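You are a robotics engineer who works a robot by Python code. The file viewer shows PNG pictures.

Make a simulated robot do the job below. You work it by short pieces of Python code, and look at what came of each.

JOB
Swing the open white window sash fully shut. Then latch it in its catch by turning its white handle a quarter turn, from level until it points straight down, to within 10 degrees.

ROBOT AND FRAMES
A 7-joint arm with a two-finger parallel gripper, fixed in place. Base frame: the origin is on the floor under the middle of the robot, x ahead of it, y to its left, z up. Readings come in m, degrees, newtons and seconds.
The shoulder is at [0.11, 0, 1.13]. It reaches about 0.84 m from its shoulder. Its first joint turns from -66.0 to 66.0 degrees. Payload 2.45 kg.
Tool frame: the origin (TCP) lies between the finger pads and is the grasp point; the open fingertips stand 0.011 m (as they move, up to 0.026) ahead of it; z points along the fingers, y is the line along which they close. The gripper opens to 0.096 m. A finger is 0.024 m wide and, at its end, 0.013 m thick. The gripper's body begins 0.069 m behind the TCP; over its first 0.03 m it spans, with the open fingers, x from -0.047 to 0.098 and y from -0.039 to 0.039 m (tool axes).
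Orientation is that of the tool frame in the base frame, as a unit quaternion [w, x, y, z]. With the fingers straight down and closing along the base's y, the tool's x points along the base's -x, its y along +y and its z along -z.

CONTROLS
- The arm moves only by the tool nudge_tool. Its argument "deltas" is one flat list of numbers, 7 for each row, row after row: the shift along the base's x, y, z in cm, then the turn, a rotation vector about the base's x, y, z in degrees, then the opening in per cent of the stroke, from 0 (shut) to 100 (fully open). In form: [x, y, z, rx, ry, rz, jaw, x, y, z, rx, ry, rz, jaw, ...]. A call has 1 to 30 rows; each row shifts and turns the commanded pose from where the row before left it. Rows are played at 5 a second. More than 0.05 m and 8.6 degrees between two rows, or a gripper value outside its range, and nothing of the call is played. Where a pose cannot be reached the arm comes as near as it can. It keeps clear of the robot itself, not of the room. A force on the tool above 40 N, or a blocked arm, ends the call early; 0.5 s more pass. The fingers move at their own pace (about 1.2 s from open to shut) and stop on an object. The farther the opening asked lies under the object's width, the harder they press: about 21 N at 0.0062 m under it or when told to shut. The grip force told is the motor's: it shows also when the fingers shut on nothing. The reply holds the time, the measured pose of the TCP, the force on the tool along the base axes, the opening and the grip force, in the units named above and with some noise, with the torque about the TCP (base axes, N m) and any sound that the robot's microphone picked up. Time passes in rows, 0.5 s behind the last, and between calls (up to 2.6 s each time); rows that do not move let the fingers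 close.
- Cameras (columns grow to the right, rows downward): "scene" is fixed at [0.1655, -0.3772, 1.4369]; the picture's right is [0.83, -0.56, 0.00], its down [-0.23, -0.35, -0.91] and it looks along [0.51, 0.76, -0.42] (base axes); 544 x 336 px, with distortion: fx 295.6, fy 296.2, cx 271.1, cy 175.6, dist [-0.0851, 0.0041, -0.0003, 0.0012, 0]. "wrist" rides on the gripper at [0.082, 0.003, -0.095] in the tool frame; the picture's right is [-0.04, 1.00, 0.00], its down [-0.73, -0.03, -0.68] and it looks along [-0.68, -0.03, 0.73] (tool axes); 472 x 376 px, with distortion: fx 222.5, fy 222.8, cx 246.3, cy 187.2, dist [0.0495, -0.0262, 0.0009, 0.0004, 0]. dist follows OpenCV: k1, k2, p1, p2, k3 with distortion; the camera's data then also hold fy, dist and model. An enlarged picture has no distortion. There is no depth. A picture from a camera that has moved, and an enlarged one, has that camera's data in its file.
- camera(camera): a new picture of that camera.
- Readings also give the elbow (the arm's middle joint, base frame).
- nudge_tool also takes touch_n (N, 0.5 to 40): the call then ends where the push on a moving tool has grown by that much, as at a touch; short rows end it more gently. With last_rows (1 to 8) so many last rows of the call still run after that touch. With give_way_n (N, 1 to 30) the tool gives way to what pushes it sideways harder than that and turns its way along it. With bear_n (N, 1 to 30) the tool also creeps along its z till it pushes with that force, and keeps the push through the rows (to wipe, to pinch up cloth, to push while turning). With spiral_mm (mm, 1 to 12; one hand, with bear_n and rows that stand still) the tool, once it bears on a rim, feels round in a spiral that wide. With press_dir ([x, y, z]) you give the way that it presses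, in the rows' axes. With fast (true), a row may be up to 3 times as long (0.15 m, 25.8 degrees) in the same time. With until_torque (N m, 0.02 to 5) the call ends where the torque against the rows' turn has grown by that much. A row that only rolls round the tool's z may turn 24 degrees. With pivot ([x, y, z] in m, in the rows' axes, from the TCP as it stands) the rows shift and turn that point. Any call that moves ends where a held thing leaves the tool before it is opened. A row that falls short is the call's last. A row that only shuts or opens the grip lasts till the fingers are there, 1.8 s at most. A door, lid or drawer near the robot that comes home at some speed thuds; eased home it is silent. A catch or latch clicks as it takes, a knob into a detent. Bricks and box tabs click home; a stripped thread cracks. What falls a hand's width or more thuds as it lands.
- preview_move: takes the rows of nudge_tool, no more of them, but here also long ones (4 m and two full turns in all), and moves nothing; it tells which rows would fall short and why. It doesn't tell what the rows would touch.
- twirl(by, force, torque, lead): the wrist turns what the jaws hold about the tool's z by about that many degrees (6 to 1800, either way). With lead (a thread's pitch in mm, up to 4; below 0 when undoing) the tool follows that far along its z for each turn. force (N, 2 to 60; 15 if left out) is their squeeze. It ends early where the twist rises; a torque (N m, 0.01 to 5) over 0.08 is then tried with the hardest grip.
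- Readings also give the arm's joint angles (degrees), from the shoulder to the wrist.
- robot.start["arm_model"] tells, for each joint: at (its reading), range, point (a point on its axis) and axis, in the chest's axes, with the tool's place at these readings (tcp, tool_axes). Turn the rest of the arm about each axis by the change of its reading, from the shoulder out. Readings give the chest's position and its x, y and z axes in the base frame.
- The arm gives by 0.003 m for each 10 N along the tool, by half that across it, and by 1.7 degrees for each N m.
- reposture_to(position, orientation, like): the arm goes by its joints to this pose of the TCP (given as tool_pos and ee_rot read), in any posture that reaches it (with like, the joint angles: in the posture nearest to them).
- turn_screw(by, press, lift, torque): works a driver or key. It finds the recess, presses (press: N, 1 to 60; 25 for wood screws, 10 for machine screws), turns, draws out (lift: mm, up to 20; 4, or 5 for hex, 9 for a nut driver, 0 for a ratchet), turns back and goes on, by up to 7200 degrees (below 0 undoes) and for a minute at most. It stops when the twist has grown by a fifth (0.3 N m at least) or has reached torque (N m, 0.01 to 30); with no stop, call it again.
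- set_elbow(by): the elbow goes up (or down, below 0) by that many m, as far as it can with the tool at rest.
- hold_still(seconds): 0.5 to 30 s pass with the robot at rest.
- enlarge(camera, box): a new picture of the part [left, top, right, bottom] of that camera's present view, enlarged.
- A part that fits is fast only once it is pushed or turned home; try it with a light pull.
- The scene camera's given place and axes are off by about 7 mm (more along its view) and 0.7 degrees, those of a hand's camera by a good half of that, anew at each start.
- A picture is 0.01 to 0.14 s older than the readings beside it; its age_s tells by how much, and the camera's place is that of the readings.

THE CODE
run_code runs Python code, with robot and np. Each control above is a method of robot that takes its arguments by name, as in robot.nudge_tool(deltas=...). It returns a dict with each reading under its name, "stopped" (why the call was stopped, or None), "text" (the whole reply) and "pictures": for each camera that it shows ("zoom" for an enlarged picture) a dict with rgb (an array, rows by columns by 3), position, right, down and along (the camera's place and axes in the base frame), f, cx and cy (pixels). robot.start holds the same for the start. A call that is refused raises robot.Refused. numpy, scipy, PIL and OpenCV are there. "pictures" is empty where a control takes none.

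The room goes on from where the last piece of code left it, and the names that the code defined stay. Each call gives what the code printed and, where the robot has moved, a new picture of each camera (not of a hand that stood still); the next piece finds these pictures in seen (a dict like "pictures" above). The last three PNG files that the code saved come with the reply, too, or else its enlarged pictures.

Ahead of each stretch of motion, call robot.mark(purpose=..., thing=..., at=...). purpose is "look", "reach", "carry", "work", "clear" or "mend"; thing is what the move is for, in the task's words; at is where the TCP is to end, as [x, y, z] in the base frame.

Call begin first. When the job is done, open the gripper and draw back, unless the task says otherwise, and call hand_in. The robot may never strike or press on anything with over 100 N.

Request:
begin()

```text
The code runs in /workdir/runs/start0.
time_s: 0.0
tool_pos: [0.339, 0.102, 1.3397]
ee_rot: [0.0, 0.0, 1.0, 0.0]
contact_force: [-0.1, -0.2, -0.5]
torque: [0.01, 0.0, 0.0]
grip_width: 0.0957
finger_force: 0.1
joint angles: [-21.1, -10.1, 2.3, 85.1, 0.4, 105.0, 23.5]
elbow: [0.0815, -0.0065, 1.4513]
chest position: [0.1098, 0.0009, 1.1305]
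chest axes: [[1.0, 0.0, 0.0], [0.0, 1.0, 0.0], [0.0, 0.0, 1.0]]
at 0 s; pictures: scene, wrist
```

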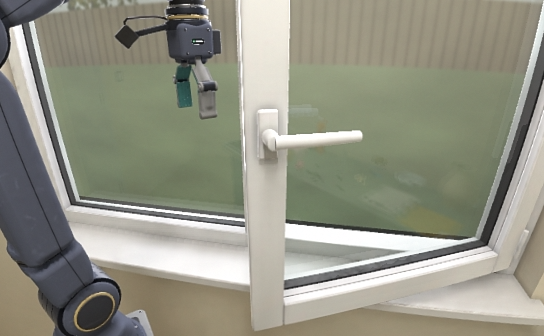

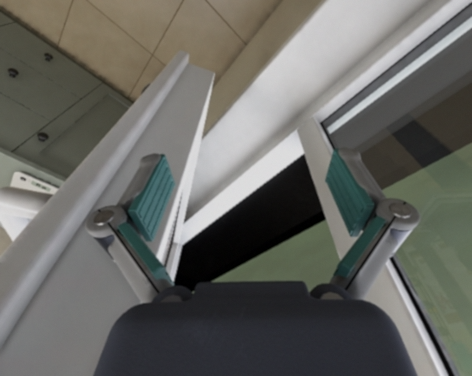

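```python
s=robot.start
print(s.keys())
for k,v in s.items():
    if k!='pictures': print(k,v)
for k,p in s['pictures'].items():
    print(k,{a:(b if a!='rgb' else b.shape) for a,b in p.items()})
from PIL import Image
for k,p in s['pictures'].items():
    im=Image.fromarray(p['rgb']); im.resize((im.width*3,im.height*3),Image.LANCZOS).save(k+'0.png')
```

```text
dict_keys(['stopped', 'text', 'time_s', 'tool_pos', 'ee_rot', 'contact_force', 'torque', 'grip_width', 'finger_force', 'joint angles', 'elbow', 'chest position', 'chest axes', 'pictures', 'arm_model'])
stopped None
text time_s: 0.0
tool_pos: [0.339, 0.102, 1.3397]
ee_rot: [0.0, 0.0, 1.0, 0.0]
contact_force: [-0.1, -0.2, -0.5]
torque: [0.01, 0.0, 0.0]
grip_width: 0.0957
finger_force: 0.1
joint angles: [-21.1, -10.1, 2.3, 85.1, 0.4, 105.0, 23.5]
elbow: [0.0815, -0.0065, 1.4513]
chest position: [0.1098, 0.0009, 1.1305]
chest axes: [[1.0, 0.0, 0.0], [0.0, 1.0, 0.0], [0.0, 0.0, 1.0]]
time_s 0.0
tool_pos [0.339, 0.102, 1.3397]
ee_rot [0.0, 0.0, 1.0, 0.0]
contact_force [-0.1, -0.2, -0.5]
torque [0.01, 0.0, 0.0]
grip_width 0.0957
finger_force 0.1
joint angles [-21.1, -10.1, 2.3, 85.1, 0.4, 105.0, 23.5]
elbow [0.0815, -0.0065, 1.4513]
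chest position [0.1098, 0.0009, 1.1305]
chest axes [[1.0, 0.0, 0.0], [0.0, 1.0, 0.0], [0.0, 0.0, 1.0]]
arm_model {'at': [-21.1, -10.06, 2.28, 85.06, 0.41, 104.99, 23.46], 'range': [[-64.0, 64.0], [-84.0, 118.0], [-147.0, 147.0], [2.0, 147.0], [-164.0, 164.0], [-115.0, 115.0], [-172.0, 172.0]], 'point': [[0.0, 0.0, -0.116], [0.0, 0.0, 0.0], [-0.0158, -0.0061, 0.0952], [-0.0274, -0.0094, 0.3223], [0.0503, 0.0245, 0.3738], [0.2296, 0.1024, 0.4261], [0.2296, 0.1024, 0.3611]], 'axis': [[0.0, 0.0, -1.0], [-0.36, 0.9329, 0.0], [-0.163, -0.0629, 0.9846], [-0.3964, 0.9181, -0.007], [0.8861, 0.3845, 0.2586], [-0.3981, 0.9174, 0.0], [0.0, 0.0, -1.0]], 'slides': [False, False, False, False, False, False, False], 'tcp': [0.2296, 0.1024, 0.2095], 'tool_axes': [[-1.0, 0.0001, 0.0], [0.0001, 1.0, 0.0], [0.0, 0.0, -1.0]]}
scene {'position': array([ 0.1655, -0.3772,  1.4369]), 'right': array([ 0.831 , -0.5562,  0.    ]), 'down': array([-0.2312, -0.3454, -0.9095]), 'along': array([ 0.5059,  0.7559, -0.4156]), 'f': 295.6, 'cx': 271.1, 'cy': 175.6, 'fy': 296.2, 'dist': array([-0.0851,  0.0041, -0.0003,  0.0012,  0.    ]), 'model': 'radial', 'age_s': 0.104, 'rgb': (336, 544, 3)}
wrist {'position': array([0.2573, 0.1054, 1.4344]), 'right': array([ 4.060e-02,  9.992e-01, -4.000e-04]), 'down': array([ 0.733 , -0.0296,  0.6797]), 'along': array([ 0.679 , -0.0279, -0.7335]), 'f': 222.5, 'cx': 246.3, 'cy': 187.2, 'fy': 222.8, 'dist': array([ 0.0495, -0.0262,  0.0009,  0.0004,  0.    ]), 'model': 'radial', 'age_s': 0.106, 'rgb': (376, 472, 3)}
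at 0 s; pictures: scene0.png, wrist0.png
```

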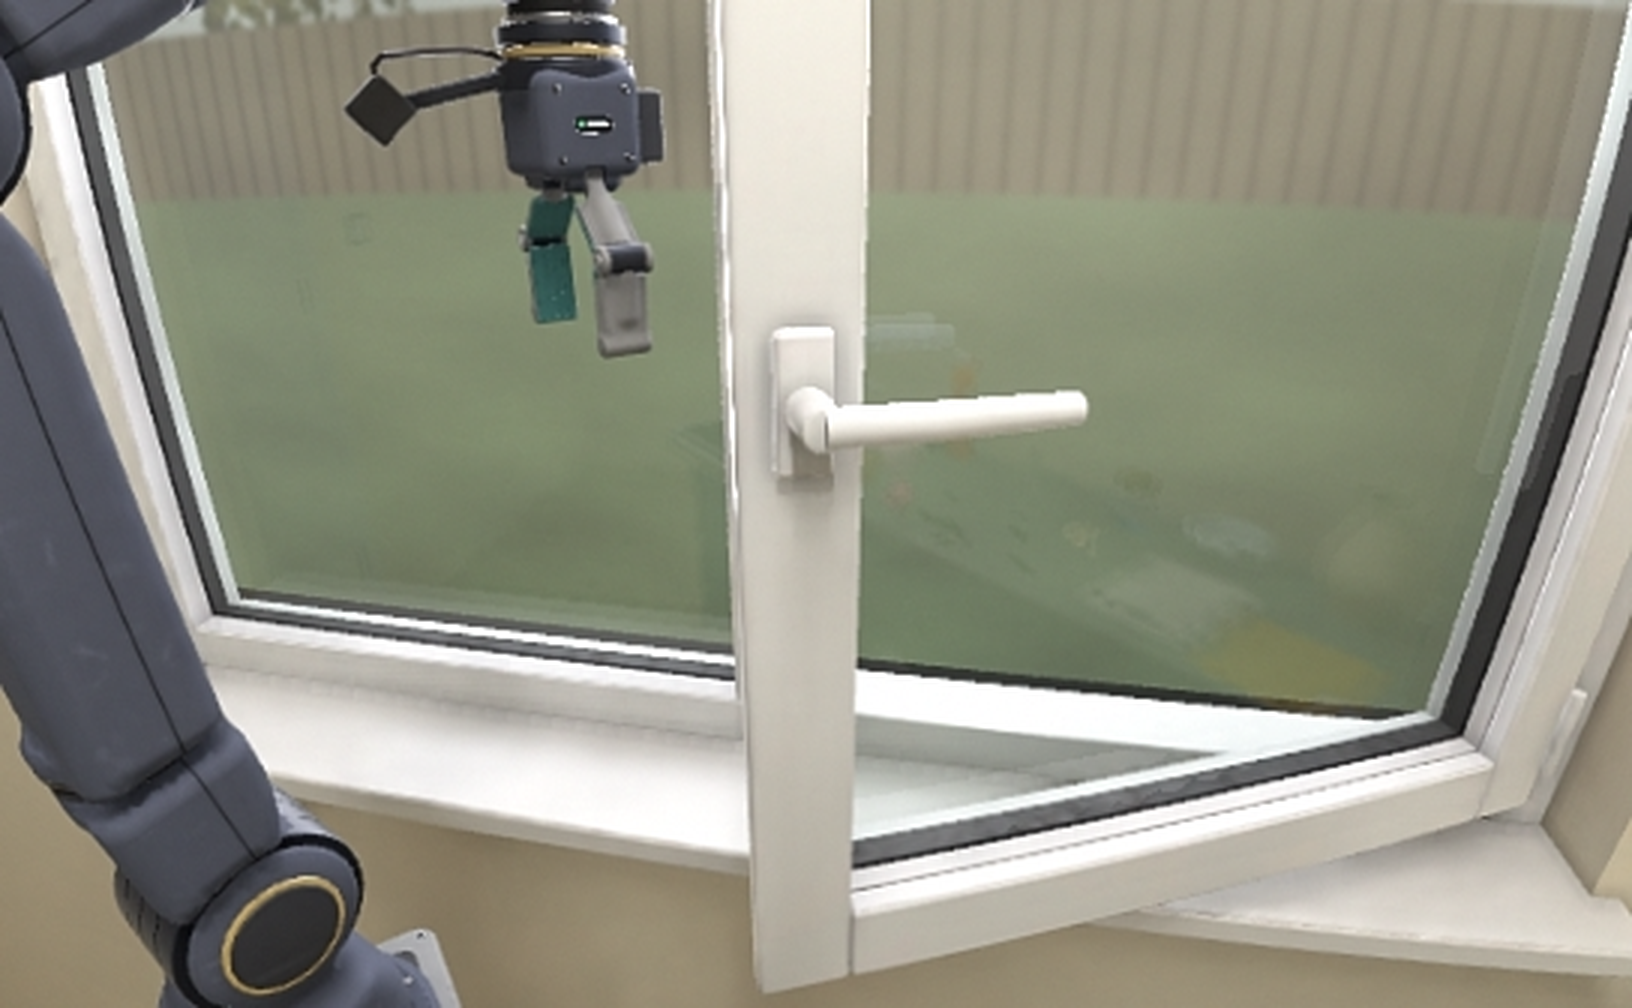

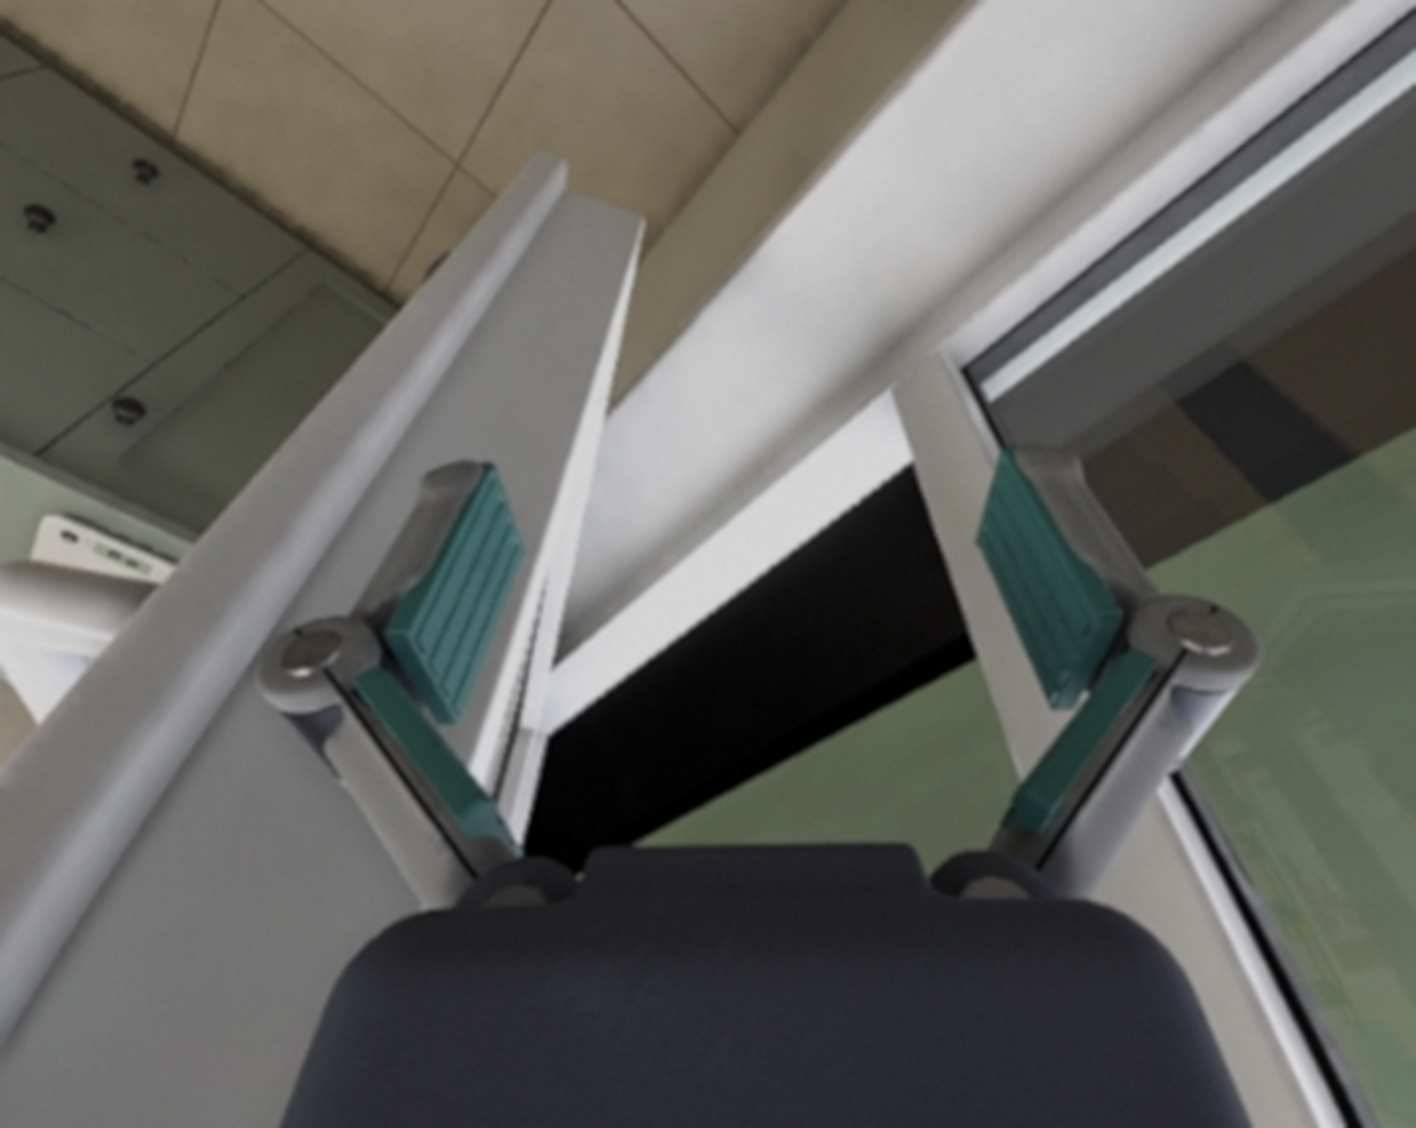

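```python
import cv2
Z={}
def zoom(name,cam,box):
    r=robot.enlarge(camera=cam,box=box)
    p=r['pictures']['zoom']; Z[name]=p
    print(name,{a:(b if a!='rgb' else b.shape) for a,b in p.items()})
    Image.fromarray(p['rgb']).save(name+'.png')
    return p
zoom('handle','scene',[240,90,375,180])
zoom('hinge','scene',[440,200,544,336])
zoom('corner','scene',[220,236,360,336])
```

```text
handle {'position': array([ 0.1655, -0.3772,  1.4369]), 'right': array([ 0.831 , -0.5562,  0.    ]), 'down': array([-0.2312, -0.3454, -0.9095]), 'along': array([ 0.5059,  0.7559, -0.4156]), 'f': 1076.7, 'cx': 136.7, 'cy': 316.5, 'age_s': 0.104, 'rgb': (333, 544, 3)}
hinge {'position': array([ 0.1655, -0.3772,  1.4369]), 'right': array([ 0.831 , -0.5562,  0.    ]), 'down': array([-0.2312, -0.3454, -0.9095]), 'along': array([ 0.5059,  0.7559, -0.4156]), 'f': 632.5, 'cx': -160.2, 'cy': -53.7, 'age_s': 0.104, 'rgb': (333, 544, 3)}
corner {'position': array([ 0.1655, -0.3772,  1.4369]), 'right': array([ 0.831 , -0.5562,  0.    ]), 'down': array([-0.2312, -0.3454, -0.9095]), 'along': array([ 0.5059,  0.7559, -0.4156]), 'f': 935.0, 'cx': 210.1, 'cy': -191.5, 'age_s': 0.104, 'rgb': (333, 544, 3)}
at 0 s; pictures: handle.png, hinge.png, corner.png
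```

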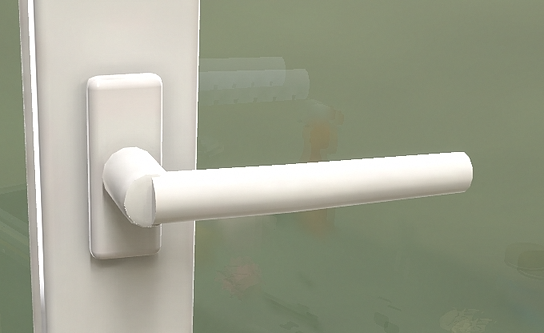

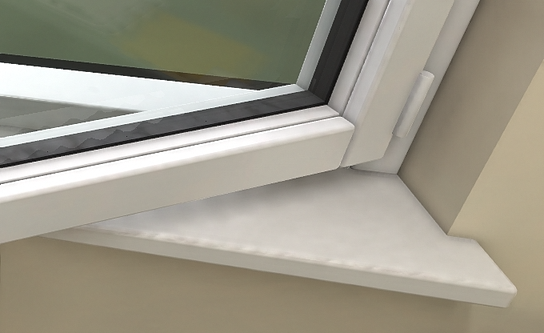

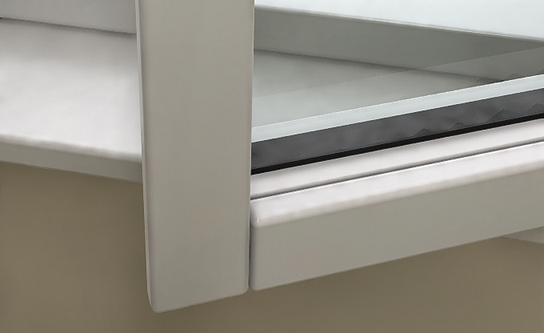

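```python
np.set_printoptions(precision=4,suppress=True)
def ray(p,u,v):
    if 'dist' in p and p.get('dist') is not None:
        K=np.array([[p['f'],0,p['cx']],[0,p.get('fy',p['f']),p['cy']],[0,0,1]])
        x,y=cv2.undistortPointsIter(np.array([[[u,v]]],float),K,np.array(p['dist']),None,None,(3,100,1e-9))[0,0]
    else:
        x,y=(u-p['cx'])/p['f'],(v-p['cy'])/p['f']
    d=p['right']*x+p['down']*y+p['along']
    return np.array(p['position']),d/np.linalg.norm(d)
def proj(p,X):
    d=np.array(X)-p['position']; c=np.array([d@p['right'],d@p['down'],d@p['along']])
    if 'dist' in p:
        K=np.array([[p['f'],0,p['cx']],[0,p.get('fy',p['f']),p['cy']],[0,0,1]])
        return cv2.projectPoints(c[None],np.zeros(3),np.zeros(3),K,np.array(p['dist']))[0][0,0]
    return np.array([p['cx']+p['f']*c[0]/c[2],p['cy']+p['f']*c[1]/c[2]])
def tri(*rays):
    A=np.zeros((3,3));b=np.zeros(3)
    for o,d in rays:
        M=np.eye(3)-np.outer(d,d);A+=M;b+=M@o
    X=np.linalg.solve(A,b)
    return X,[float(np.linalg.norm(np.cross(X-o,d))) for o,d in rays]
def onz(r,z):
    o,d=r; return o+d*(z-o[2])/d[2]
S0=s['pictures']['scene'];W0=s['pictures']['wrist']
t3=lambda u,v:((u+.5)/3-.5,(v+.5)/3-.5)
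print(proj(S0,s['tool_pos'])*3, proj(W0,s['tool_pos'])*3)
X,e=tri(ray(Z['corner'],153,311),ray(W0,*t3(545,152)));print(X,e)
zoom('w1','wrist',[140,20,260,120])
zoom('w2','wrist',[0,150,120,270])
zoom('w3','wrist',[250,80,370,180])
```

```text
[594.5091 316.598 ] [738.6741 538.1814]
[ 0.3574 -0.0291  0.9158] [0.001206572200260472, 0.0012065722002604009]
w1 {'position': array([0.2573, 0.1054, 1.4344]), 'right': array([ 0.0406,  0.9992, -0.0004]), 'down': array([ 0.733 , -0.0296,  0.6797]), 'along': array([ 0.679 , -0.0279, -0.7335]), 'f': 856.5, 'cx': 411.9, 'cy': 631.8, 'age_s': 0.106, 'rgb': (376, 472, 3)}
w2 {'position': array([0.2573, 0.1054, 1.4344]), 'right': array([ 0.0406,  0.9992, -0.0004]), 'down': array([ 0.733 , -0.0296,  0.6797]), 'along': array([ 0.679 , -0.0279, -0.7335]), 'f': 709.7, 'cx': 792.2, 'cy': 117.1, 'age_s': 0.106, 'rgb': (376, 472, 3)}
w3 {'position': array([0.2573, 0.1054, 1.4344]), 'right': array([ 0.0406,  0.9992, -0.0004]), 'down': array([ 0.733 , -0.0296,  0.6797]), 'along': array([ 0.679 , -0.0279, -0.7335]), 'f': 845.6, 'cx': -3.0, 'cy': 403.3, 'age_s': 0.106, 'rgb': (376, 472, 3)}
at 0 s; pictures: w1.png, w2.png, w3.png
```

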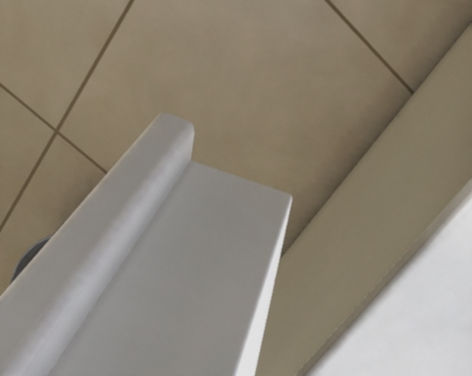

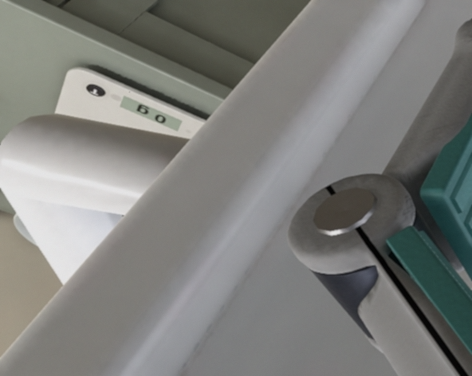

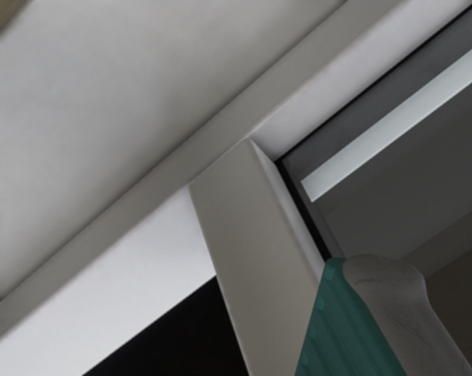

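```python
C,e=tri(ray(Z['corner'],153,311),ray(Z['w1'],162,113));print('corner',C,e)
z0=C[2]
pts=[('corner',248,291),('corner',500,236),('hinge',0,244),('hinge',340,167),('hinge',383,158)]
P=[onz(ray(Z[n],u,v),z0) for n,u,v in pts]
for p in P: print(p, np.degrees(np.arctan2(*(p-C)[[1,0]])), np.linalg.norm(p-C))
# sill front edge
for zz in (0.89,0.9):
  q=[onz(ray(S0,*t3(275,772)),zz),onz(ray(Z['corner'],0,134),zz),onz(ray(Z['corner'],140,156),zz),onz(ray(Z['hinge'],80,227),zz),onz(ray(Z['hinge'],516,291),zz)]
  print(np.array(q), np.degrees(np.arctan2(*(q[-1]-q[0])[[1,0]])))
  q=[onz(ray(W0,*t3(975,3)),zz),onz(ray(W0,*t3(612,410)),zz)]
  print(np.array(q), np.degrees(np.arctan2(*(q[-1]-q[0])[[1,0]])))
u=(P[-1]-C);u/=np.linalg.norm(u); n=np.array([u[1],-u[0],0]);print(u,n)
def onp(r,P0,n):
    o,d=r;return o+d*((P0-o)@n)/(d@n)
for nm,(a,b),off in [('plateTL',(88,78),.01),('plateTR',(161,76),.01),('plateBL',(92,258),.01),('plateBR',(159,254),.01),('neckbase',(133,176),.01),('neckend',(147,201),.05),('neckend',(147,201),.06),('tip',(470,172),.05),('stileR',(197,150),0),('stileL',(35,150),0)]:
    X=onp(ray(Z['handle'],a,b),C+n*off,n);print(nm,X,(X-C)@u)
for a,b in [(428,73),(400,135)]:
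    X=onp(ray(Z['hinge'],a,b),C+n*0.0,n);print('hinge',X,(X-C)@u)
print(tri(ray(Z['handle'],147,201),ray(Z['w2'],5,160)))
```

```text
corner [ 0.3568 -0.0304  0.9177] [0.0012411543388084507, 0.0012411543388084231]
[ 0.4121 -0.0515  0.9177] -20.940639209175007 0.05923288582981337
[ 0.5763 -0.1115  0.9177] -20.28293371616478 0.2340477417937
[ 0.5394 -0.0988  0.9177] -20.53634721725555 0.19502470886995077
[ 0.9322 -0.2387  0.9177] -19.90328943391108 0.6120254319051535
[ 0.9891 -0.2599  0.9177] -19.954140368850023 0.6727463044837475
[[ 0.0939  0.4393  0.89  ]
 [ 0.3438  0.1909  0.89  ]
 [ 0.4251  0.1085  0.89  ]
 [ 0.6454 -0.1159  0.89  ]
 [ 0.9267 -0.3934  0.89  ]] -44.99652797768125
[[ 0.296   0.249   0.89  ]
 [ 0.5665 -0.0245  0.89  ]] -45.31543125516864
[[ 0.0952  0.4243  0.9   ]
 [ 0.3405  0.1805  0.9   ]
 [ 0.4203  0.0996  0.9   ]
 [ 0.6366 -0.1207  0.9   ]
 [ 0.9128 -0.3931  0.9   ]] -44.99652797768124
[[ 0.2953  0.2464  0.9   ]
 [ 0.5608 -0.0221  0.9   ]] -45.31543125516863
[ 0.94   -0.3413  0.    ] [-0.3413 -0.94    0.    ]
plateTL [ 0.3669 -0.0447  1.3539] 0.014470839484571908
plateTR [ 0.3925 -0.054   1.3532] 0.04168828950279601
plateBL [ 0.3672 -0.0448  1.2843] 0.014714011824426393
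plateBR [ 0.3924 -0.0539  1.2835] 0.04155042575627058
neckbase [ 0.3826 -0.0504  1.316 ] 0.031090462097989668
neckend [ 0.3644 -0.0863  1.3195] 0.026315182307230404
neckend [ 0.3586 -0.0949  1.3229] 0.023745090412592543
tip [ 0.4795 -0.1281  1.3209] 0.1487133154623532
stileR [ 0.4124 -0.0506  1.3215] 0.059205403614023086
stileL [ 0.3527 -0.0289  1.3258] -0.004319732310488624
hinge [ 0.9971 -0.2628  1.0335] 0.6812619424141237
hinge [ 0.9986 -0.2634  0.949 ] 0.68286206503139
(array([ 0.3683, -0.0823,  1.319 ]), [0.001568571080214017, 0.0015685710802139908])
at 0 s; pictures: none, as the robot has not moved
```

```python
from scipy.spatial.transform import Rotation as R, Slerp
from scipy.optimize import least_squares
am=s['arm_model'];chest=np.array(s['chest position'])
def fk(q):
    Rm=np.eye(3);t=np.zeros(3);pts=[]
    for i in range(7):
        a=np.array(am['axis'][i]);a/=np.linalg.norm(a);p=np.array(am['point'][i])
        pts.append(Rm@p+t+chest)
        Ri=R.from_rotvec(a*np.radians(q[i]-am['at'][i])).as_matrix()
        t=Rm@(p-Ri@p)+t;Rm=Rm@Ri
    return Rm@np.array(am['tcp'])+t+chest,Rm@np.array(am['tool_axes']).T,np.array(pts)
def quat(r): return R.from_quat(np.roll(r['ee_rot'],-1))
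def frame(head,roll=0):
    z=np.array([np.cos(np.radians(head)),np.sin(np.radians(head)),0]);y=np.array([0,0,1.]);x=np.cross(y,z)
    return R.from_matrix(np.c_[x,y,z])*R.from_euler('z',roll,degrees=True)
def rows(poses,p0,r0):
    out=[]
    for p,r,j in poses:
        out+= list((p-p0)*100)+list(np.degrees((r*r0.inv()).as_rotvec()))+[j];p0,r0=p,r
    return [float(v) for v in out]
H=np.array([0.998,-0.263,0])
A=C+u*0.028;A[2]=1.319
G=A+u*0.065+n*0.043
def swing(p,a): 
    return H+R.from_euler('z',a,degrees=True).apply(p-H)
p0=np.array(s['tool_pos']);r0=quat(s)
Gs=swing(G,-25);As=swing(A,-25);zs=frame(45).apply([0,0,1])
way=[(np.array([0.26,0.03,1.34]),r0,100),(np.array([0.26,-0.12,1.34]),R.from_euler('x',25,degrees=True)*r0,80),(G+n*0.08,frame(70),60),(G,frame(70),60),(swing(G,-12),frame(58),60),(Gs,frame(45),60)]
for a in (30,60,90): way.append((As+R.from_rotvec(zs*np.radians(a)).apply(Gs-As),frame(45,a),60))
way.append((way[-1][0]-zs*.1,way[-1][1],60))
for w in way: print(w[0])
r=robot.preview_move(deltas=rows(way,p0,r0));print(r)
```

```text
[0.26 0.03 1.34]
[ 0.26 -0.12  1.34]
[ 0.4022 -0.1777  1.319 ]
[ 0.4295 -0.1025  1.319 ]
[0.4753 0.0122 1.319 ]
[0.5506 0.1227 1.319 ]
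[0.5444 0.1289 1.2865]
[0.5276 0.1457 1.2627]
[0.5046 0.1687 1.254 ]
[0.4339 0.098  1.254 ]
{'stopped': None, 'text': 'would fall short: row 3, 4, 5, 10 (row 3: joint 1 at its end (1 is at the shoulder); short by 0.062 m and 26.0 degrees; no clear posture reaches the last pose from here; it does with the tool turned by [0.0, 0.0, 15.0] degrees about the base axes)', 'would fall short': 'row 3, 4, 5, 10 (row 3: joint 1 at its end (1 is at the shoulder); short by 0.062 m and 26.0 degrees; no clear posture reaches the last pose from here; it does with the tool turned by [0.0, 0.0, 15.0] degrees about the base axes)', 'pictures': {}}
at 0 s; pictures: scene, wrist
```

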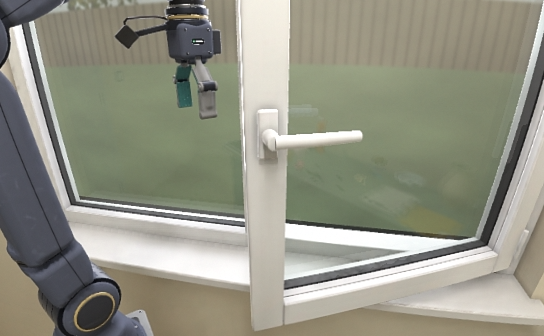

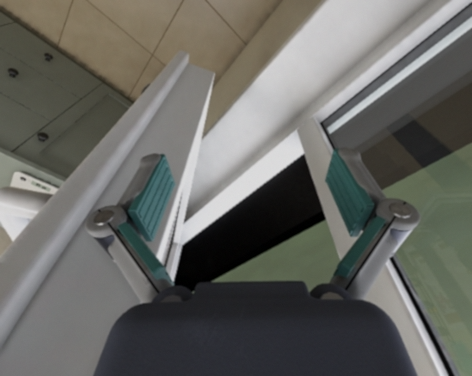

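```python
rng=np.array(am['range']);q0=np.array(am['at'])
AX=[np.array(a)/np.linalg.norm(a) for a in am['axis']];PT=[np.array(p) for p in am['point']]
KS=[np.array([[0,-a[2],a[1]],[a[2],0,-a[0]],[-a[1],a[0],0]]) for a in AX];K2=[k@k for k in KS]
TA=np.array(am['tool_axes']).T;TC=np.array(am['tcp'])
def fk(q):
    Rm=np.eye(3);t=np.zeros(3);pts=[]
    for i in range(7):
        p=PT[i];pts.append(Rm@p+t+chest);a=np.radians(q[i]-q0[i])
        Ri=np.eye(3)+np.sin(a)*KS[i]+(1-np.cos(a))*K2[i]
        t=Rm@(p-Ri@p)+t;Rm=Rm@Ri
    return Rm@TC+t+chest,Rm@TA,np.array(pts)
def ik(p,r,qi):
    Rt=r.as_matrix()
    def f(q):
        a,b,_=fk(q);return np.r_[(a-p)*5,(b-Rt).ravel()]
    o=least_squares(f,np.clip(qi,rng[:,0]+.01,rng[:,1]-.01),bounds=(rng[:,0],rng[:,1]),max_nfev=60)
    return o.x,np.linalg.norm(o.fun)
rs=np.random.default_rng(0)
def sols(p,r,N=25):
    out=[]
    for i in range(N):
        q,e=ik(p,r,rs.uniform(rng[:,0],rng[:,1]))
        if e<2e-3: out.append((min((q-rng[:,0]).min(),(rng[:,1]-q).min()),q))
    return sorted(out,key=lambda a:-a[0])
np.set_printoptions(precision=3,suppress=True,linewidth=150)
for nm,p,r in [('pre70',G+n*.06,frame(70)),('G70',G,frame(70)),('G55',G,frame(55)),('G45',G,frame(45)),('Gs45',Gs,frame(45)),('end',way[-2][0],way[-2][1]),('back',way[-2][0]-zs*.06,way[-2][1])]:
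    w=p-r.apply([0,0,.2166]);print(nm,'wrist',w,np.linalg.norm(w-chest))
    for m,q in sols(p,r)[:6]: print('  ',round(m,1),q.round(0),fk(q)[2][3])
```

```text
pre70 wrist [ 0.335 -0.362  1.319] 0.4671574058792094
G70 wrist [ 0.355 -0.306  1.319] 0.43597274450879137
   0.7 [ 63.  17.  15. 101.  72. 114. -30.] [ 0.169 -0.101  1.432]
   0.6 [  62.   17.   12.  101. -108. -114.  150.] [ 0.171 -0.1    1.432]
   0.4 [  61.   16.   12.  101. -108. -115.  149.] [ 0.172 -0.099  1.432]
   0.1 [  60.   16.   10.  101. -107. -115.  149.] [ 0.173 -0.098  1.432]
   0.0 [ 64.  17.  15. 101.  72. 114. -30.] [ 0.168 -0.102  1.432]
   0.0 [ 60.  16.  10. 101.  73. 115. -31.] [ 0.173 -0.098  1.432]
G55 wrist [ 0.305 -0.28   1.319] 0.390645673485342
   6.1 [ 44.   8. -12. 113.  80. 109. -32.] [ 0.157 -0.053  1.446]
   5.4 [-59. -34. -92. 113.  59.  75. -20.] [ 0.039 -0.169  1.397]
   5.3 [-59. -33. -92. 113.  59.  76. -21.] [ 0.041 -0.165  1.399]
   5.1 [  37.    8.  -19.  113.  -99. -110.  147.] [ 0.162 -0.051  1.446]
   5.1 [ 37.   8. -19. 113.  81. 110. -33.] [ 0.162 -0.051  1.446]
   5.0 [ 37.   8. -20. 113.  81. 110. -33.] [ 0.162 -0.05   1.446]
G45 wrist [ 0.276 -0.256  1.319] 0.35929390906217373
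   19.5 [-45. -17. -91. 120.  75.  83. -29.] [ 0.063 -0.085  1.439]
   19.1 [-45. -23. -87. 120.  71.  77. -27.] [ 0.042 -0.106  1.428]
   18.1 [-46. -11. -96. 120.  78.  89. -30.] [ 0.084 -0.065  1.446]
   16.7 [-47. -34. -82. 120.  63.  65. -22.] [ 0.009 -0.149  1.399]
   13.4 [ 21.   2. -37. 120.  84. 102. -32.] [ 0.137 -0.027  1.452]
   12.8 [ 11.   3. -47. 120.  85. 102. -33.] [ 0.139 -0.026  1.452]
Gs45 wrist [ 0.397 -0.03   1.319] 0.3453156791439974
   24.0 [ 13.  -1.   7. 123. -67. -58. 141.] [ 0.132 -0.001  1.453]
   24.0 [ 34.  -1.  27. 123. -67. -58. 141.] [0.132 0.001 1.453]
   24.0 [-32.  -1. -37. 123. -67. -57. 141.] [ 0.132 -0.006  1.453]
   24.0 [ 11.  -1.   4. 123. 113.  58. -39.] [ 0.132 -0.001  1.453]
   24.0 [ 16.  -1.   9. 123. 113.  58. -39.] [ 0.132 -0.001  1.453]
   24.0 [ 27.  -1.  20. 123. 113.  58. -39.] [0.132 0.    1.453]
end wrist [0.351 0.016 1.254] 0.27174925433066344
   8.3 [   1.   -1.    4.  139.  -50.  -60. -148.] [0.129 0.003 1.454]
   8.3 [   8.   -1.   11.  139.  -50.  -60. -148.] [0.129 0.004 1.454]
   8.3 [ -17.   -2.  -13.  139.  -50.  -59. -149.] [0.129 0.    1.454]
   8.3 [  20.   -2.   23.  139.  -50.  -60. -148.] [0.129 0.005 1.453]
   8.3 [  38.   -2.   41.  139.  -50.  -60. -147.] [0.129 0.009 1.453]
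   8.3 [ -45.   -2.  -41.  139.  -50.  -58. -150.] [ 0.13  -0.005  1.453]
back wrist [ 0.309 -0.027  1.254] 0.23601122712027017
   1.1 [   7.   -9.   -1.  146.  -61.  -66. -144.] [0.088 0.003 1.453]
   1.1 [  36.  -10.   26.  146.  -61.  -70. -141.] [0.093 0.028 1.452]
   1.1 [  40.  -10.   29.  146.  -61.  -71. -141.] [0.093 0.032 1.452]
   1.1 [ -62.  -20.  -60.  146.  -58.  -48. -156.] [ 0.084 -0.098  1.438]
   1.1 [-11.  -9. -18. 146. 119.  63.  35.] [ 0.087 -0.012  1.453]
   1.1 [-22. -10. -28. 146. 119.  61.  34.] [ 0.085 -0.023  1.452]
at 0 s; pictures: none, as the robot has not moved
```

```python
from scipy.interpolate import CubicSpline,PchipInterpolator
G=A+u*0.078+n*0.043
Rg=frame(46);zg=Rg.apply([0,0,1]);PRE=G-zg*0.075
def bez(P,t):
    P=[np.array(p,float) for p in P]
    while len(P)>1: P=[(1-t)*a+t*b for a,b in zip(P,P[1:])]
    return P[0]
sm=lambda t:(lambda x:x*x*(3-2*x))(np.clip(t,0,1))
sl=Slerp([0,1],R.concatenate([r0,Rg]))
N=26
app=[]
for i in range(1,N+1):
    t=i/N; tt=0.5*t+0.5*sm(t)
    app.append((bez([p0,[0.24,0.07,1.345],[0.22,-0.08,1.34],PRE-zg*0.085,PRE],tt),sl(sm((t-0.1)/0.9)),100-42*sm(t/0.4)))
# hand model points (tool frame)
def box(x0,x1,y0,y1,z0,z1,k=4):
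    return np.array([[x,y,z] for x in np.linspace(x0,x1,k) for y in np.linspace(y0,y1,k) for z in np.linspace(z0,z1,k)])
def hand(j):
    w=0.048*j/100
    return np.vstack([box(-.014,.014,w,w+.02,-.07,.024),box(-.014,.014,-w-.02,-w,-.07,.024),box(-.047,.04,-.042,.042,-.15,-.069),box(.04,.115,-.025,.025,-.135,-.075),box(-.05,.05,-.05,.05,-.27,-.15)])
def dsash(X,ang=0):
    Y=np.array([swing(x,-ang) for x in X]) if ang else X
    L=np.c_[(Y-C)@u,(Y-C)@n,Y[:,2]]
    def db(lo,hi): return np.linalg.norm(np.maximum(0,np.maximum(np.array(lo)-L,L-np.array(hi))),axis=1).min()
    return db([-.004,-.075,.9],[.68,0,2.2]),min(db([.014,0,1.305],[.042,.055,1.333]),db([.03,.035,1.309],[.152,.055,1.329]))
def follow(poses,q):
    out=[]
    for p,r,j in poses:
        for it in range(15):
            a,b,_=fk(q);e=np.r_[p-a,0.2*(r*R.from_matrix(b).inv()).as_rotvec()]
            J=np.zeros((6,7))
            for k in range(7):
                qq=q.copy();qq[k]+=.01;a2,b2,_=fk(qq);J[:,k]=np.r_[a2-a,0.2*R.from_matrix(b2@b.T).as_rotvec()]/np.radians(.01)
            q=np.clip(q+np.degrees(J.T@np.linalg.solve(J@J.T+1e-5*np.eye(6),e)),rng[:,0],rng[:,1])
        out.append((q.copy(),np.linalg.norm(e)))
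    return out
Rz=lambda a:R.from_euler('z',a,degrees=True)
rest=[(G,Rg,58)]+[(swing(G,-a),Rz(-a)*Rg,58) for a in (8,16,25)]
Gs=swing(G,-25);Rs=Rz(-25)*Rg
for a in (15,30,45,60,75,90):
    T=R.from_rotvec(zs*np.radians(a));rest.append((As+T.apply(Gs-As),T*Rs,58))
rest.append((rest[-1][0]-rest[-1][1].apply([0,0,.09]),rest[-1][1],58))
F=follow(app+rest,q0.copy())
for i,((p,r,j),(q,e)) in enumerate(zip(app+rest,F)):
    print(i,p,q.round(0),round(e,4),np.round(dsash(p+r.apply(hand(j))),3) if i<=N else '')
d=np.array(rows(app,p0,r0)).reshape(-1,7);print(np.linalg.norm(d[:,:3],axis=1).max(),np.linalg.norm(d[:,3:6],axis=1).max())
print(robot.preview_move(deltas=rows(app,p0,r0))['text'])
print(robot.preview_move(deltas=rows(app[1::2]+rest,p0,r0))['text'])
```

```text
0 [0.331 0.099 1.34 ] [-21. -12.   2.  86.   0. 105.  23.] 0.0 [0.008 0.071]
1 [0.321 0.094 1.341] [-21. -13.   2.  88.   0. 106.  23.] 0.0 [0.008 0.072]
2 [0.312 0.088 1.341] [-21. -15.   2.  89.   1. 106.  23.] 0.0 [0.015 0.074]
3 [0.302 0.08  1.341] [-21. -18.   1.  91.   1. 106.  22.] 0.0 [0.022 0.077]
4 [0.292 0.07  1.341] [-20. -21.  -1.  93.   2. 106.  21.] 0.0 [0.028 0.08 ]
5 [0.283 0.058 1.341] [-20. -24.  -3.  95.   3. 105.  19.] 0.0 [0.033 0.083]
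6 [0.276 0.044 1.341] [-19. -27.  -7.  97.   4. 104.  17.] 0.0 [0.039 0.086]
7 [0.27  0.027 1.341] [-18. -30. -11.  99.   5. 103.  15.] 0.0 [0.046 0.088]
8 [0.266 0.009 1.34 ] [-18. -32. -15. 101.   7. 102.  13.] 0.0 [0.051 0.087]
9 [ 0.264 -0.01   1.339] [-18. -34. -21. 102.   8. 101.  10.] 0.0 [0.053 0.084]
10 [ 0.264 -0.03   1.338] [-18. -36. -27. 103.  10. 100.   7.] 0.0 [0.052 0.078]
11 [ 0.266 -0.051  1.336] [-19. -37. -33. 103.  12.  99.   4.] 0.0 [0.062 0.072]
12 [ 0.271 -0.072  1.335] [-20. -37. -40. 103.  14.  97.   2.] 0.0 [0.055 0.064]
13 [ 0.277 -0.092  1.333] [-22. -38. -48. 103.  16.  96.  -0.] 0.0 [0.05  0.054]
14 [ 0.285 -0.11   1.331] [-25. -38. -55. 102.  19.  94.  -2.] 0.0 [0.055 0.04 ]
15 [ 0.295 -0.127  1.329] [-29. -38. -61. 102.  22.  92.  -4.] 0.0 [0.067 0.032]
16 [ 0.306 -0.142  1.327] [-32. -39. -67. 102.  25.  90.  -4.] 0.0 [0.077 0.035]
17 [ 0.317 -0.154  1.325] [-36. -41. -72. 102.  28.  88.  -5.] 0.0 [0.085 0.041]
18 [ 0.329 -0.163  1.324] [-39. -42. -76. 103.  31.  85.  -5.] 0.0 [0.093 0.045]
19 [ 0.34  -0.17   1.322] [-41. -44. -78. 104.  33.  82.  -5.] 0.0 [0.098 0.049]
20 [ 0.351 -0.173  1.321] [-43. -45. -80. 106.  36.  78.  -6.] 0.0 [0.1  0.05]
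21 [ 0.361 -0.174  1.32 ] [-44. -47. -81. 107.  38.  75.  -6.] 0.0 [0.1  0.05]
22 [ 0.37  -0.173  1.32 ] [-45. -48. -82. 109.  40.  72.  -7.] 0.0 [0.098 0.048]
23 [ 0.378 -0.17   1.319] [-46. -49. -82. 110.  42.  70.  -8.] 0.0 [0.095 0.044]
24 [ 0.384 -0.166  1.319] [-47. -49. -82. 112.  44.  68.  -9.] 0.0 [0.09  0.039]
25 [ 0.39  -0.161  1.319] [-47. -49. -82. 112.  45.  66.  -9.] 0.0 [0.084 0.034]
26 [ 0.442 -0.107  1.319] [-55. -46. -79. 117.  52.  54. -13.] 0.0 [0.015 0.018]
27 [ 0.469 -0.031  1.319] [-56. -46. -65. 130.  70.  30. -25.] 0.0 
28 [0.506 0.04  1.319] [-22. -17. -34. 135. 115.  45. -46.] 0.0 
29 [0.56  0.114 1.319] [-23.  -8. -13. 130. 159.  34. -74.] 0.0 
30 [0.558 0.115 1.299] [-26.  -8. -16. 130. 154.  27. -56.] 0.0 
31 [0.552 0.121 1.28 ] [-31.  -9. -21. 129. 144.  22. -34.] 0.0 
32 [0.544 0.13  1.264] [-39.  -9. -28. 129. 129.  19.  -7.] 0.0 
33 [0.532 0.141 1.251] [-49. -10. -37. 128. 110.  18.  23.] 0.0 
34 [0.519 0.154 1.244] [-56. -11. -44. 128.  94.  20.  51.] 0.0 
35 [0.505 0.169 1.241] [-58. -12. -46. 128.  86.  25.  72.] 0.0 
36 [0.446 0.111 1.278] [-46. -29. -37. 131.  50.  27. 102.] 0.0 
2.1173946920259707 6.280679044206698
every row is in reach
every row is in reach
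at 0 s; pictures: scene, wrist
```

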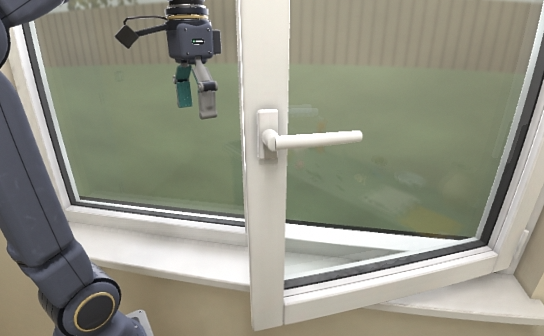

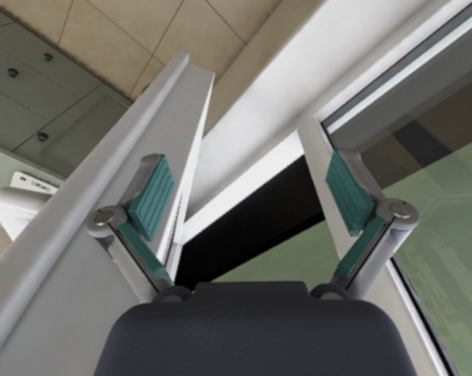

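```python
def plan(hd,N=24):
    Rg=frame(hd);zg=Rg.apply([0,0,1]);PRE=G-zg*0.07
    sl=Slerp([0,1],R.concatenate([r0,Rg]));app=[]
    for i in range(1,N+1):
        t=i/N; tt=0.5*t+0.5*sm(t)
        app.append((bez([p0,[0.235,0.085,1.345],[0.215,-0.09,1.34],PRE-zg*0.08,PRE],tt),sl(sm((t-0.1)/0.9)),100-42*min(1,t/0.3)))
    rest=[(G,Rg,58)]+[(swing(G,-a),Rz(-a)*Rg,58) for a in (5,10,15,20,26)]
    Gs=swing(G,-26);Rs=Rz(-26)*Rg;As=swing(A,-26)
    for a in (15,30,45,60,75,93):
        T=R.from_rotvec(zs*np.radians(a));rest.append((As+T.apply(Gs-As),T*Rs,58))
    rest.append((rest[-1][0]-rest[-1][1].apply([0,0,.1]),rest[-1][1],58))
    return app,rest
for hd in (48,50,52,54):
    app,rest=plan(hd);F=follow(app+rest,q0.copy());Q=np.array([f[0] for f in F])
    print(hd,Q.min(0).round(),Q.max(0).round(),max(f[1] for f in F), np.min([dsash(p+r.apply(hand(j))) for p,r,j in app[4:]],axis=0))
    print(robot.preview_move(deltas=rows(app[1::2]+rest,p0,r0))['text'])
```

```text
48 [-64. -49. -83.  87.   0.  16. -81.] [-18.  -9.   2. 134. 163. 106. 103.] 0.007736974922182648 [0.034 0.029]
every row is in reach
50 [-64. -48. -86.  87.   0.  20. -78.] [-18.  -9.   2. 133. 158. 106.  93.] 0.010290768946800422 [0.033 0.029]
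every row is in reach
52 [-64. -47. -88.  87.   0.  24. -73.] [-18.  -9.   2. 135. 152. 106.  87.] 0.002923633284960254 [0.033 0.029]
every row is in reach
54 [-64. -47. -90.  87.   0.  18. -68.] [-19.  -8.   2. 137. 146. 106.  88.] 0.0020764005005563056 [0.033 0.028]
every row is in reach
at 0 s; pictures: scene, wrist
```

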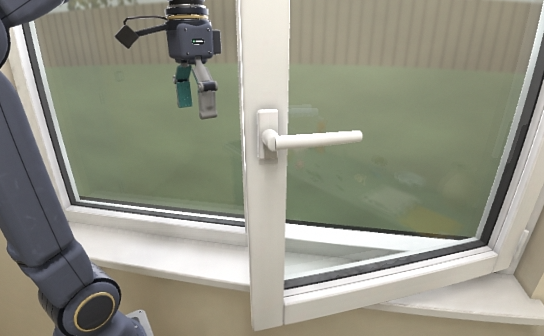

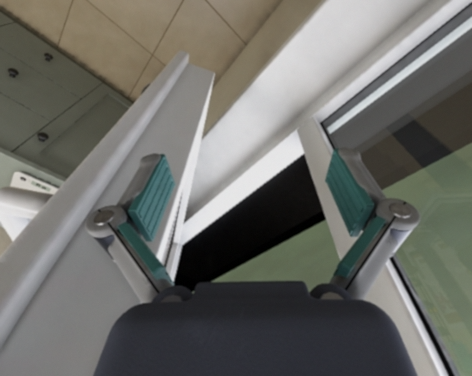

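```python
for nm,b in [('fing',[160,55,240,125]),('left',[50,180,250,300]),('hinge2',[495,220,544,285])]:
    Z[nm]=robot.enlarge(camera='scene',box=b)['pictures']['zoom']
app,rest=plan(50)
robot.mark(purpose='reach',thing='white window handle',at=[float(v) for v in app[-1][0]])
r=robot.nudge_tool(deltas=rows(app,p0,r0));print(r['text'])
cp,cr=app[-1][0],app[-1][1];print(cp)
```

```text
time_s: 5.6
tool_pos: [0.3978, -0.1614, 1.3188]
ee_rot: [0.243, 0.24, 0.664, 0.665]
contact_force: [-0.5, 0.2, 0.7]
torque: [0.01, -0.02, -0.02]
grip_width: 0.0565
finger_force: 0.0
joint angles: [-52.1, -40.5, -90.8, 109.1, 51.5, 76.5, -15.5]
elbow: [0.0025, -0.1823, 1.3739]
joints allow a turn about the tool's z of: [200.0, 0.0]
chest position: [0.1098, 0.0009, 1.1305]
chest axes: [[1.0, 0.0, 0.0], [0.0, 1.0, 0.0], [0.0, 0.0, 1.0]]
[ 0.397 -0.161  1.319]
at 6 s; pictures: scene, wrist, 018_zoom.png, 019_zoom.png, 020_zoom.png
```

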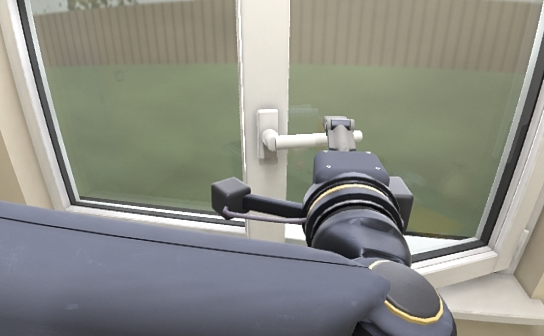

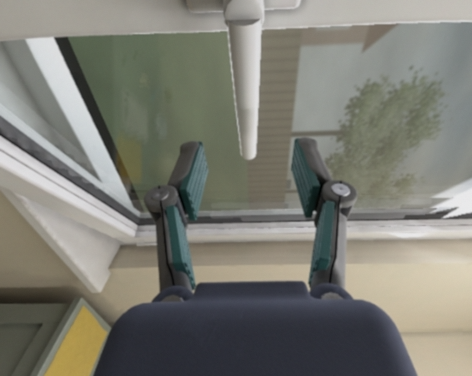

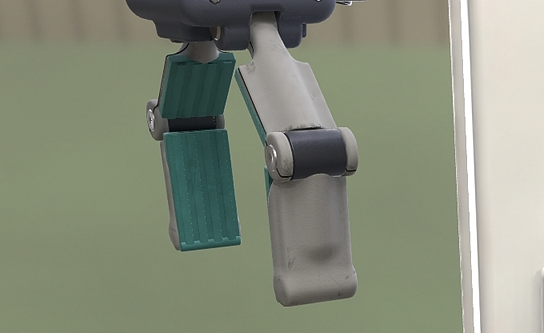

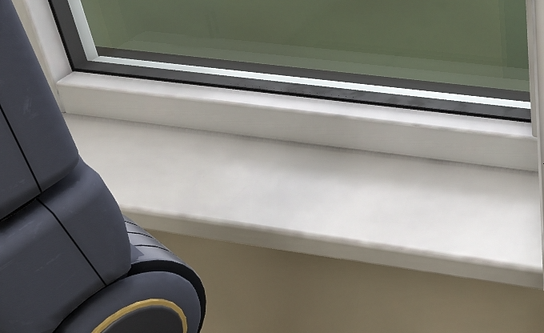

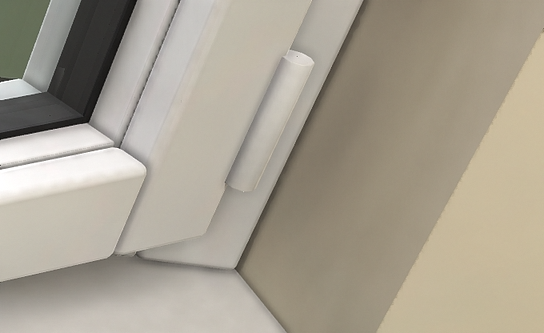

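```python
W1=seen['wrist'];S1=seen['scene']
zoom('wh','wrist',[170,0,320,170])
zoom('wn','wrist',[180,0,310,60])
zoom('whinge','wrist',[80,190,190,300])
```

```text
wh {'position': array([ 0.272, -0.181,  1.321]), 'right': array([ 0.029, -0.027,  0.999]), 'down': array([ 0.128, -0.991, -0.031]), 'along': array([ 0.991,  0.129, -0.025]), 'f': 503.7, 'cx': 238.8, 'cy': 415.0, 'age_s': 0.095, 'rgb': (376, 472, 3)}
wn {'position': array([ 0.272, -0.181,  1.321]), 'right': array([ 0.029, -0.027,  0.999]), 'down': array([ 0.128, -0.991, -0.031]), 'along': array([ 0.991,  0.129, -0.025]), 'f': 819.5, 'cx': 240.7, 'cy': 729.3, 'age_s': 0.095, 'rgb': (376, 472, 3)}
whinge {'position': array([ 0.272, -0.181,  1.321]), 'right': array([ 0.029, -0.027,  0.999]), 'down': array([ 0.128, -0.991, -0.031]), 'along': array([ 0.991,  0.129, -0.025]), 'f': 772.3, 'cx': 615.7, 'cy': -9.1, 'age_s': 0.095, 'rgb': (376, 472, 3)}
at 6 s; pictures: wh.png, wn.png, whinge.png
```

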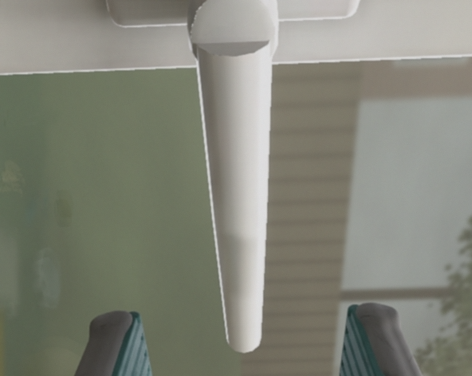

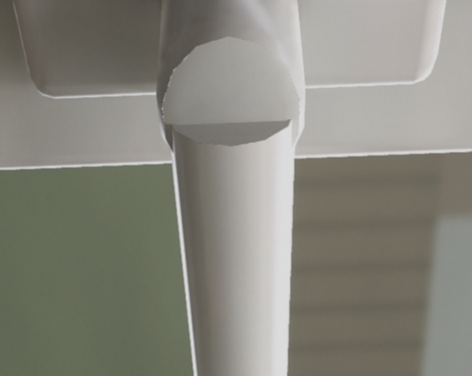

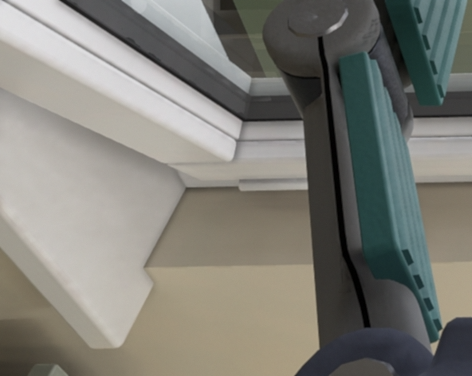

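```python
np.set_printoptions(precision=4,suppress=True,linewidth=150)
def loc(X): return np.array([(X-C)@u,(X-C)@n,X[2]])
for nm,a,b in [('neck end',('handle',153.5,200.5),('wn',232,122)),('neck top',('handle',152,177),('wn',291,120)),('neck bot',('handle',155,224),('wn',172,124)),('tip',('handle',466,172),('wh',244,342)),('plateTR',('handle',160,77),('wn',432,80)),('plateBR',('handle',158,253),('wn',38,96)),('railcorner',('hinge2',146,167),('whinge',236,160)),('hingebot',('hinge2',243,187),('whinge',239,185)),('sillcorner',('hinge2',236,268),('whinge',186,188)),('glass',('hinge2',88,121),('whinge',244,121))]:
    X,e=tri(ray(Z[a[0]],*a[1:]),ray(Z[b[0]],*b[1:]));print(nm,X,loc(X),np.round(e,4))
# stile edge
for b in [(0,168),(472,152)]:
    print(loc(onp(ray(Z['wn'],*b),C,n)))
# fingertips seen by wrist camera
pc=np.array(r['tool_pos']);rc=quat(r)
for sy in (-1,1):
    for zz in (.018,.022,.026): print(sy,zz,proj(Z['wh'],pc+rc.apply([.011,sy*.0565/2,zz])))
for sx in (-1,1): print(proj(Z['fing'],p0+r0.apply([sx*.012,.048,.011])),proj(Z['fing'],p0+r0.apply([sx*.012,-.055,.011])))
```

```text
neck end [ 0.3645 -0.0912  1.3205] [0.0281 0.0545 1.3205] [0.0007 0.0007]
neck top [ 0.365  -0.0902  1.3282] [0.0282 0.0534 1.3282] [0.0012 0.0012]
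neck bot [ 0.3641 -0.0921  1.3127] [0.0279 0.0556 1.3127] [0.0002 0.0002]
tip [ 0.4846 -0.1219  1.3188] [0.1515 0.0424 1.3188] [0.0004 0.0004]
plateTR [ 0.3907 -0.0588  1.3532] [0.0416 0.0152 1.3532] [0.0018 0.0018]
plateBR [ 0.3814 -0.0695  1.291 ] [0.0365 0.0284 1.291 ] [0.0004 0.0004]
railcorner [ 0.9522 -0.2322  0.9648] [ 0.6286 -0.0134  0.9648] [0.0023 0.0023]
hingebot [ 1.0239 -0.2605  0.934 ] [ 0.7056 -0.0113  0.934 ] [0.0002 0.0002]
sillcorner [ 1.0672 -0.2668  0.8569] [ 0.7485 -0.0202  0.8569] [0.0003 0.0003]
glass [ 0.9702 -0.1987  0.963 ] [ 0.6341 -0.0511  0.963 ] [0.0009 0.0009]
[0.0615 0.     1.2741]
[ 0.0627 -0.      1.3654]
-1 0.018 [132.4468 329.4596]
-1 0.022 [134.7462 321.3127]
-1 0.026 [136.9487 313.509 ]
1 0.018 [346.3766 321.5569]
1 0.022 [344.0437 313.4801]
1 0.026 [341.8103 305.7477]
[255.1559 246.5821] [363.9625 297.0813]
[195.9777 253.4739] [297.4375 306.5434]
at 6 s; pictures: none, as the robot has not moved
```

```python
zoom('f2','scene',[300,100,390,160])
zoom('wf','wrist',[170,125,330,225])
for k in ('w2',):
    im=Image.fromarray(Z[k]['rgb']).crop((0,80,240,300));im.resize((960,880),Image.LANCZOS).save('w2b.png')
```

```text
f2 {'position': array([ 0.1655, -0.3772,  1.4369]), 'right': array([ 0.831 , -0.5562,  0.    ]), 'down': array([-0.2312, -0.3454, -0.9095]), 'along': array([ 0.5059,  0.7559, -0.4156]), 'f': 1605.7, 'cx': -135.5, 'cy': 417.3, 'age_s': 0.093, 'rgb': (333, 544, 3)}
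wf {'position': array([ 0.2722, -0.1811,  1.3215]), 'right': array([ 0.0293, -0.0272,  0.9992]), 'down': array([ 0.1283, -0.9912, -0.0309]), 'along': array([ 0.9913,  0.1291, -0.0255]), 'f': 660.4, 'cx': 225.3, 'cy': 224.0, 'age_s': 0.095, 'rgb': (376, 472, 3)}
at 6 s; pictures: f2.png, wf.png, w2b.png
```

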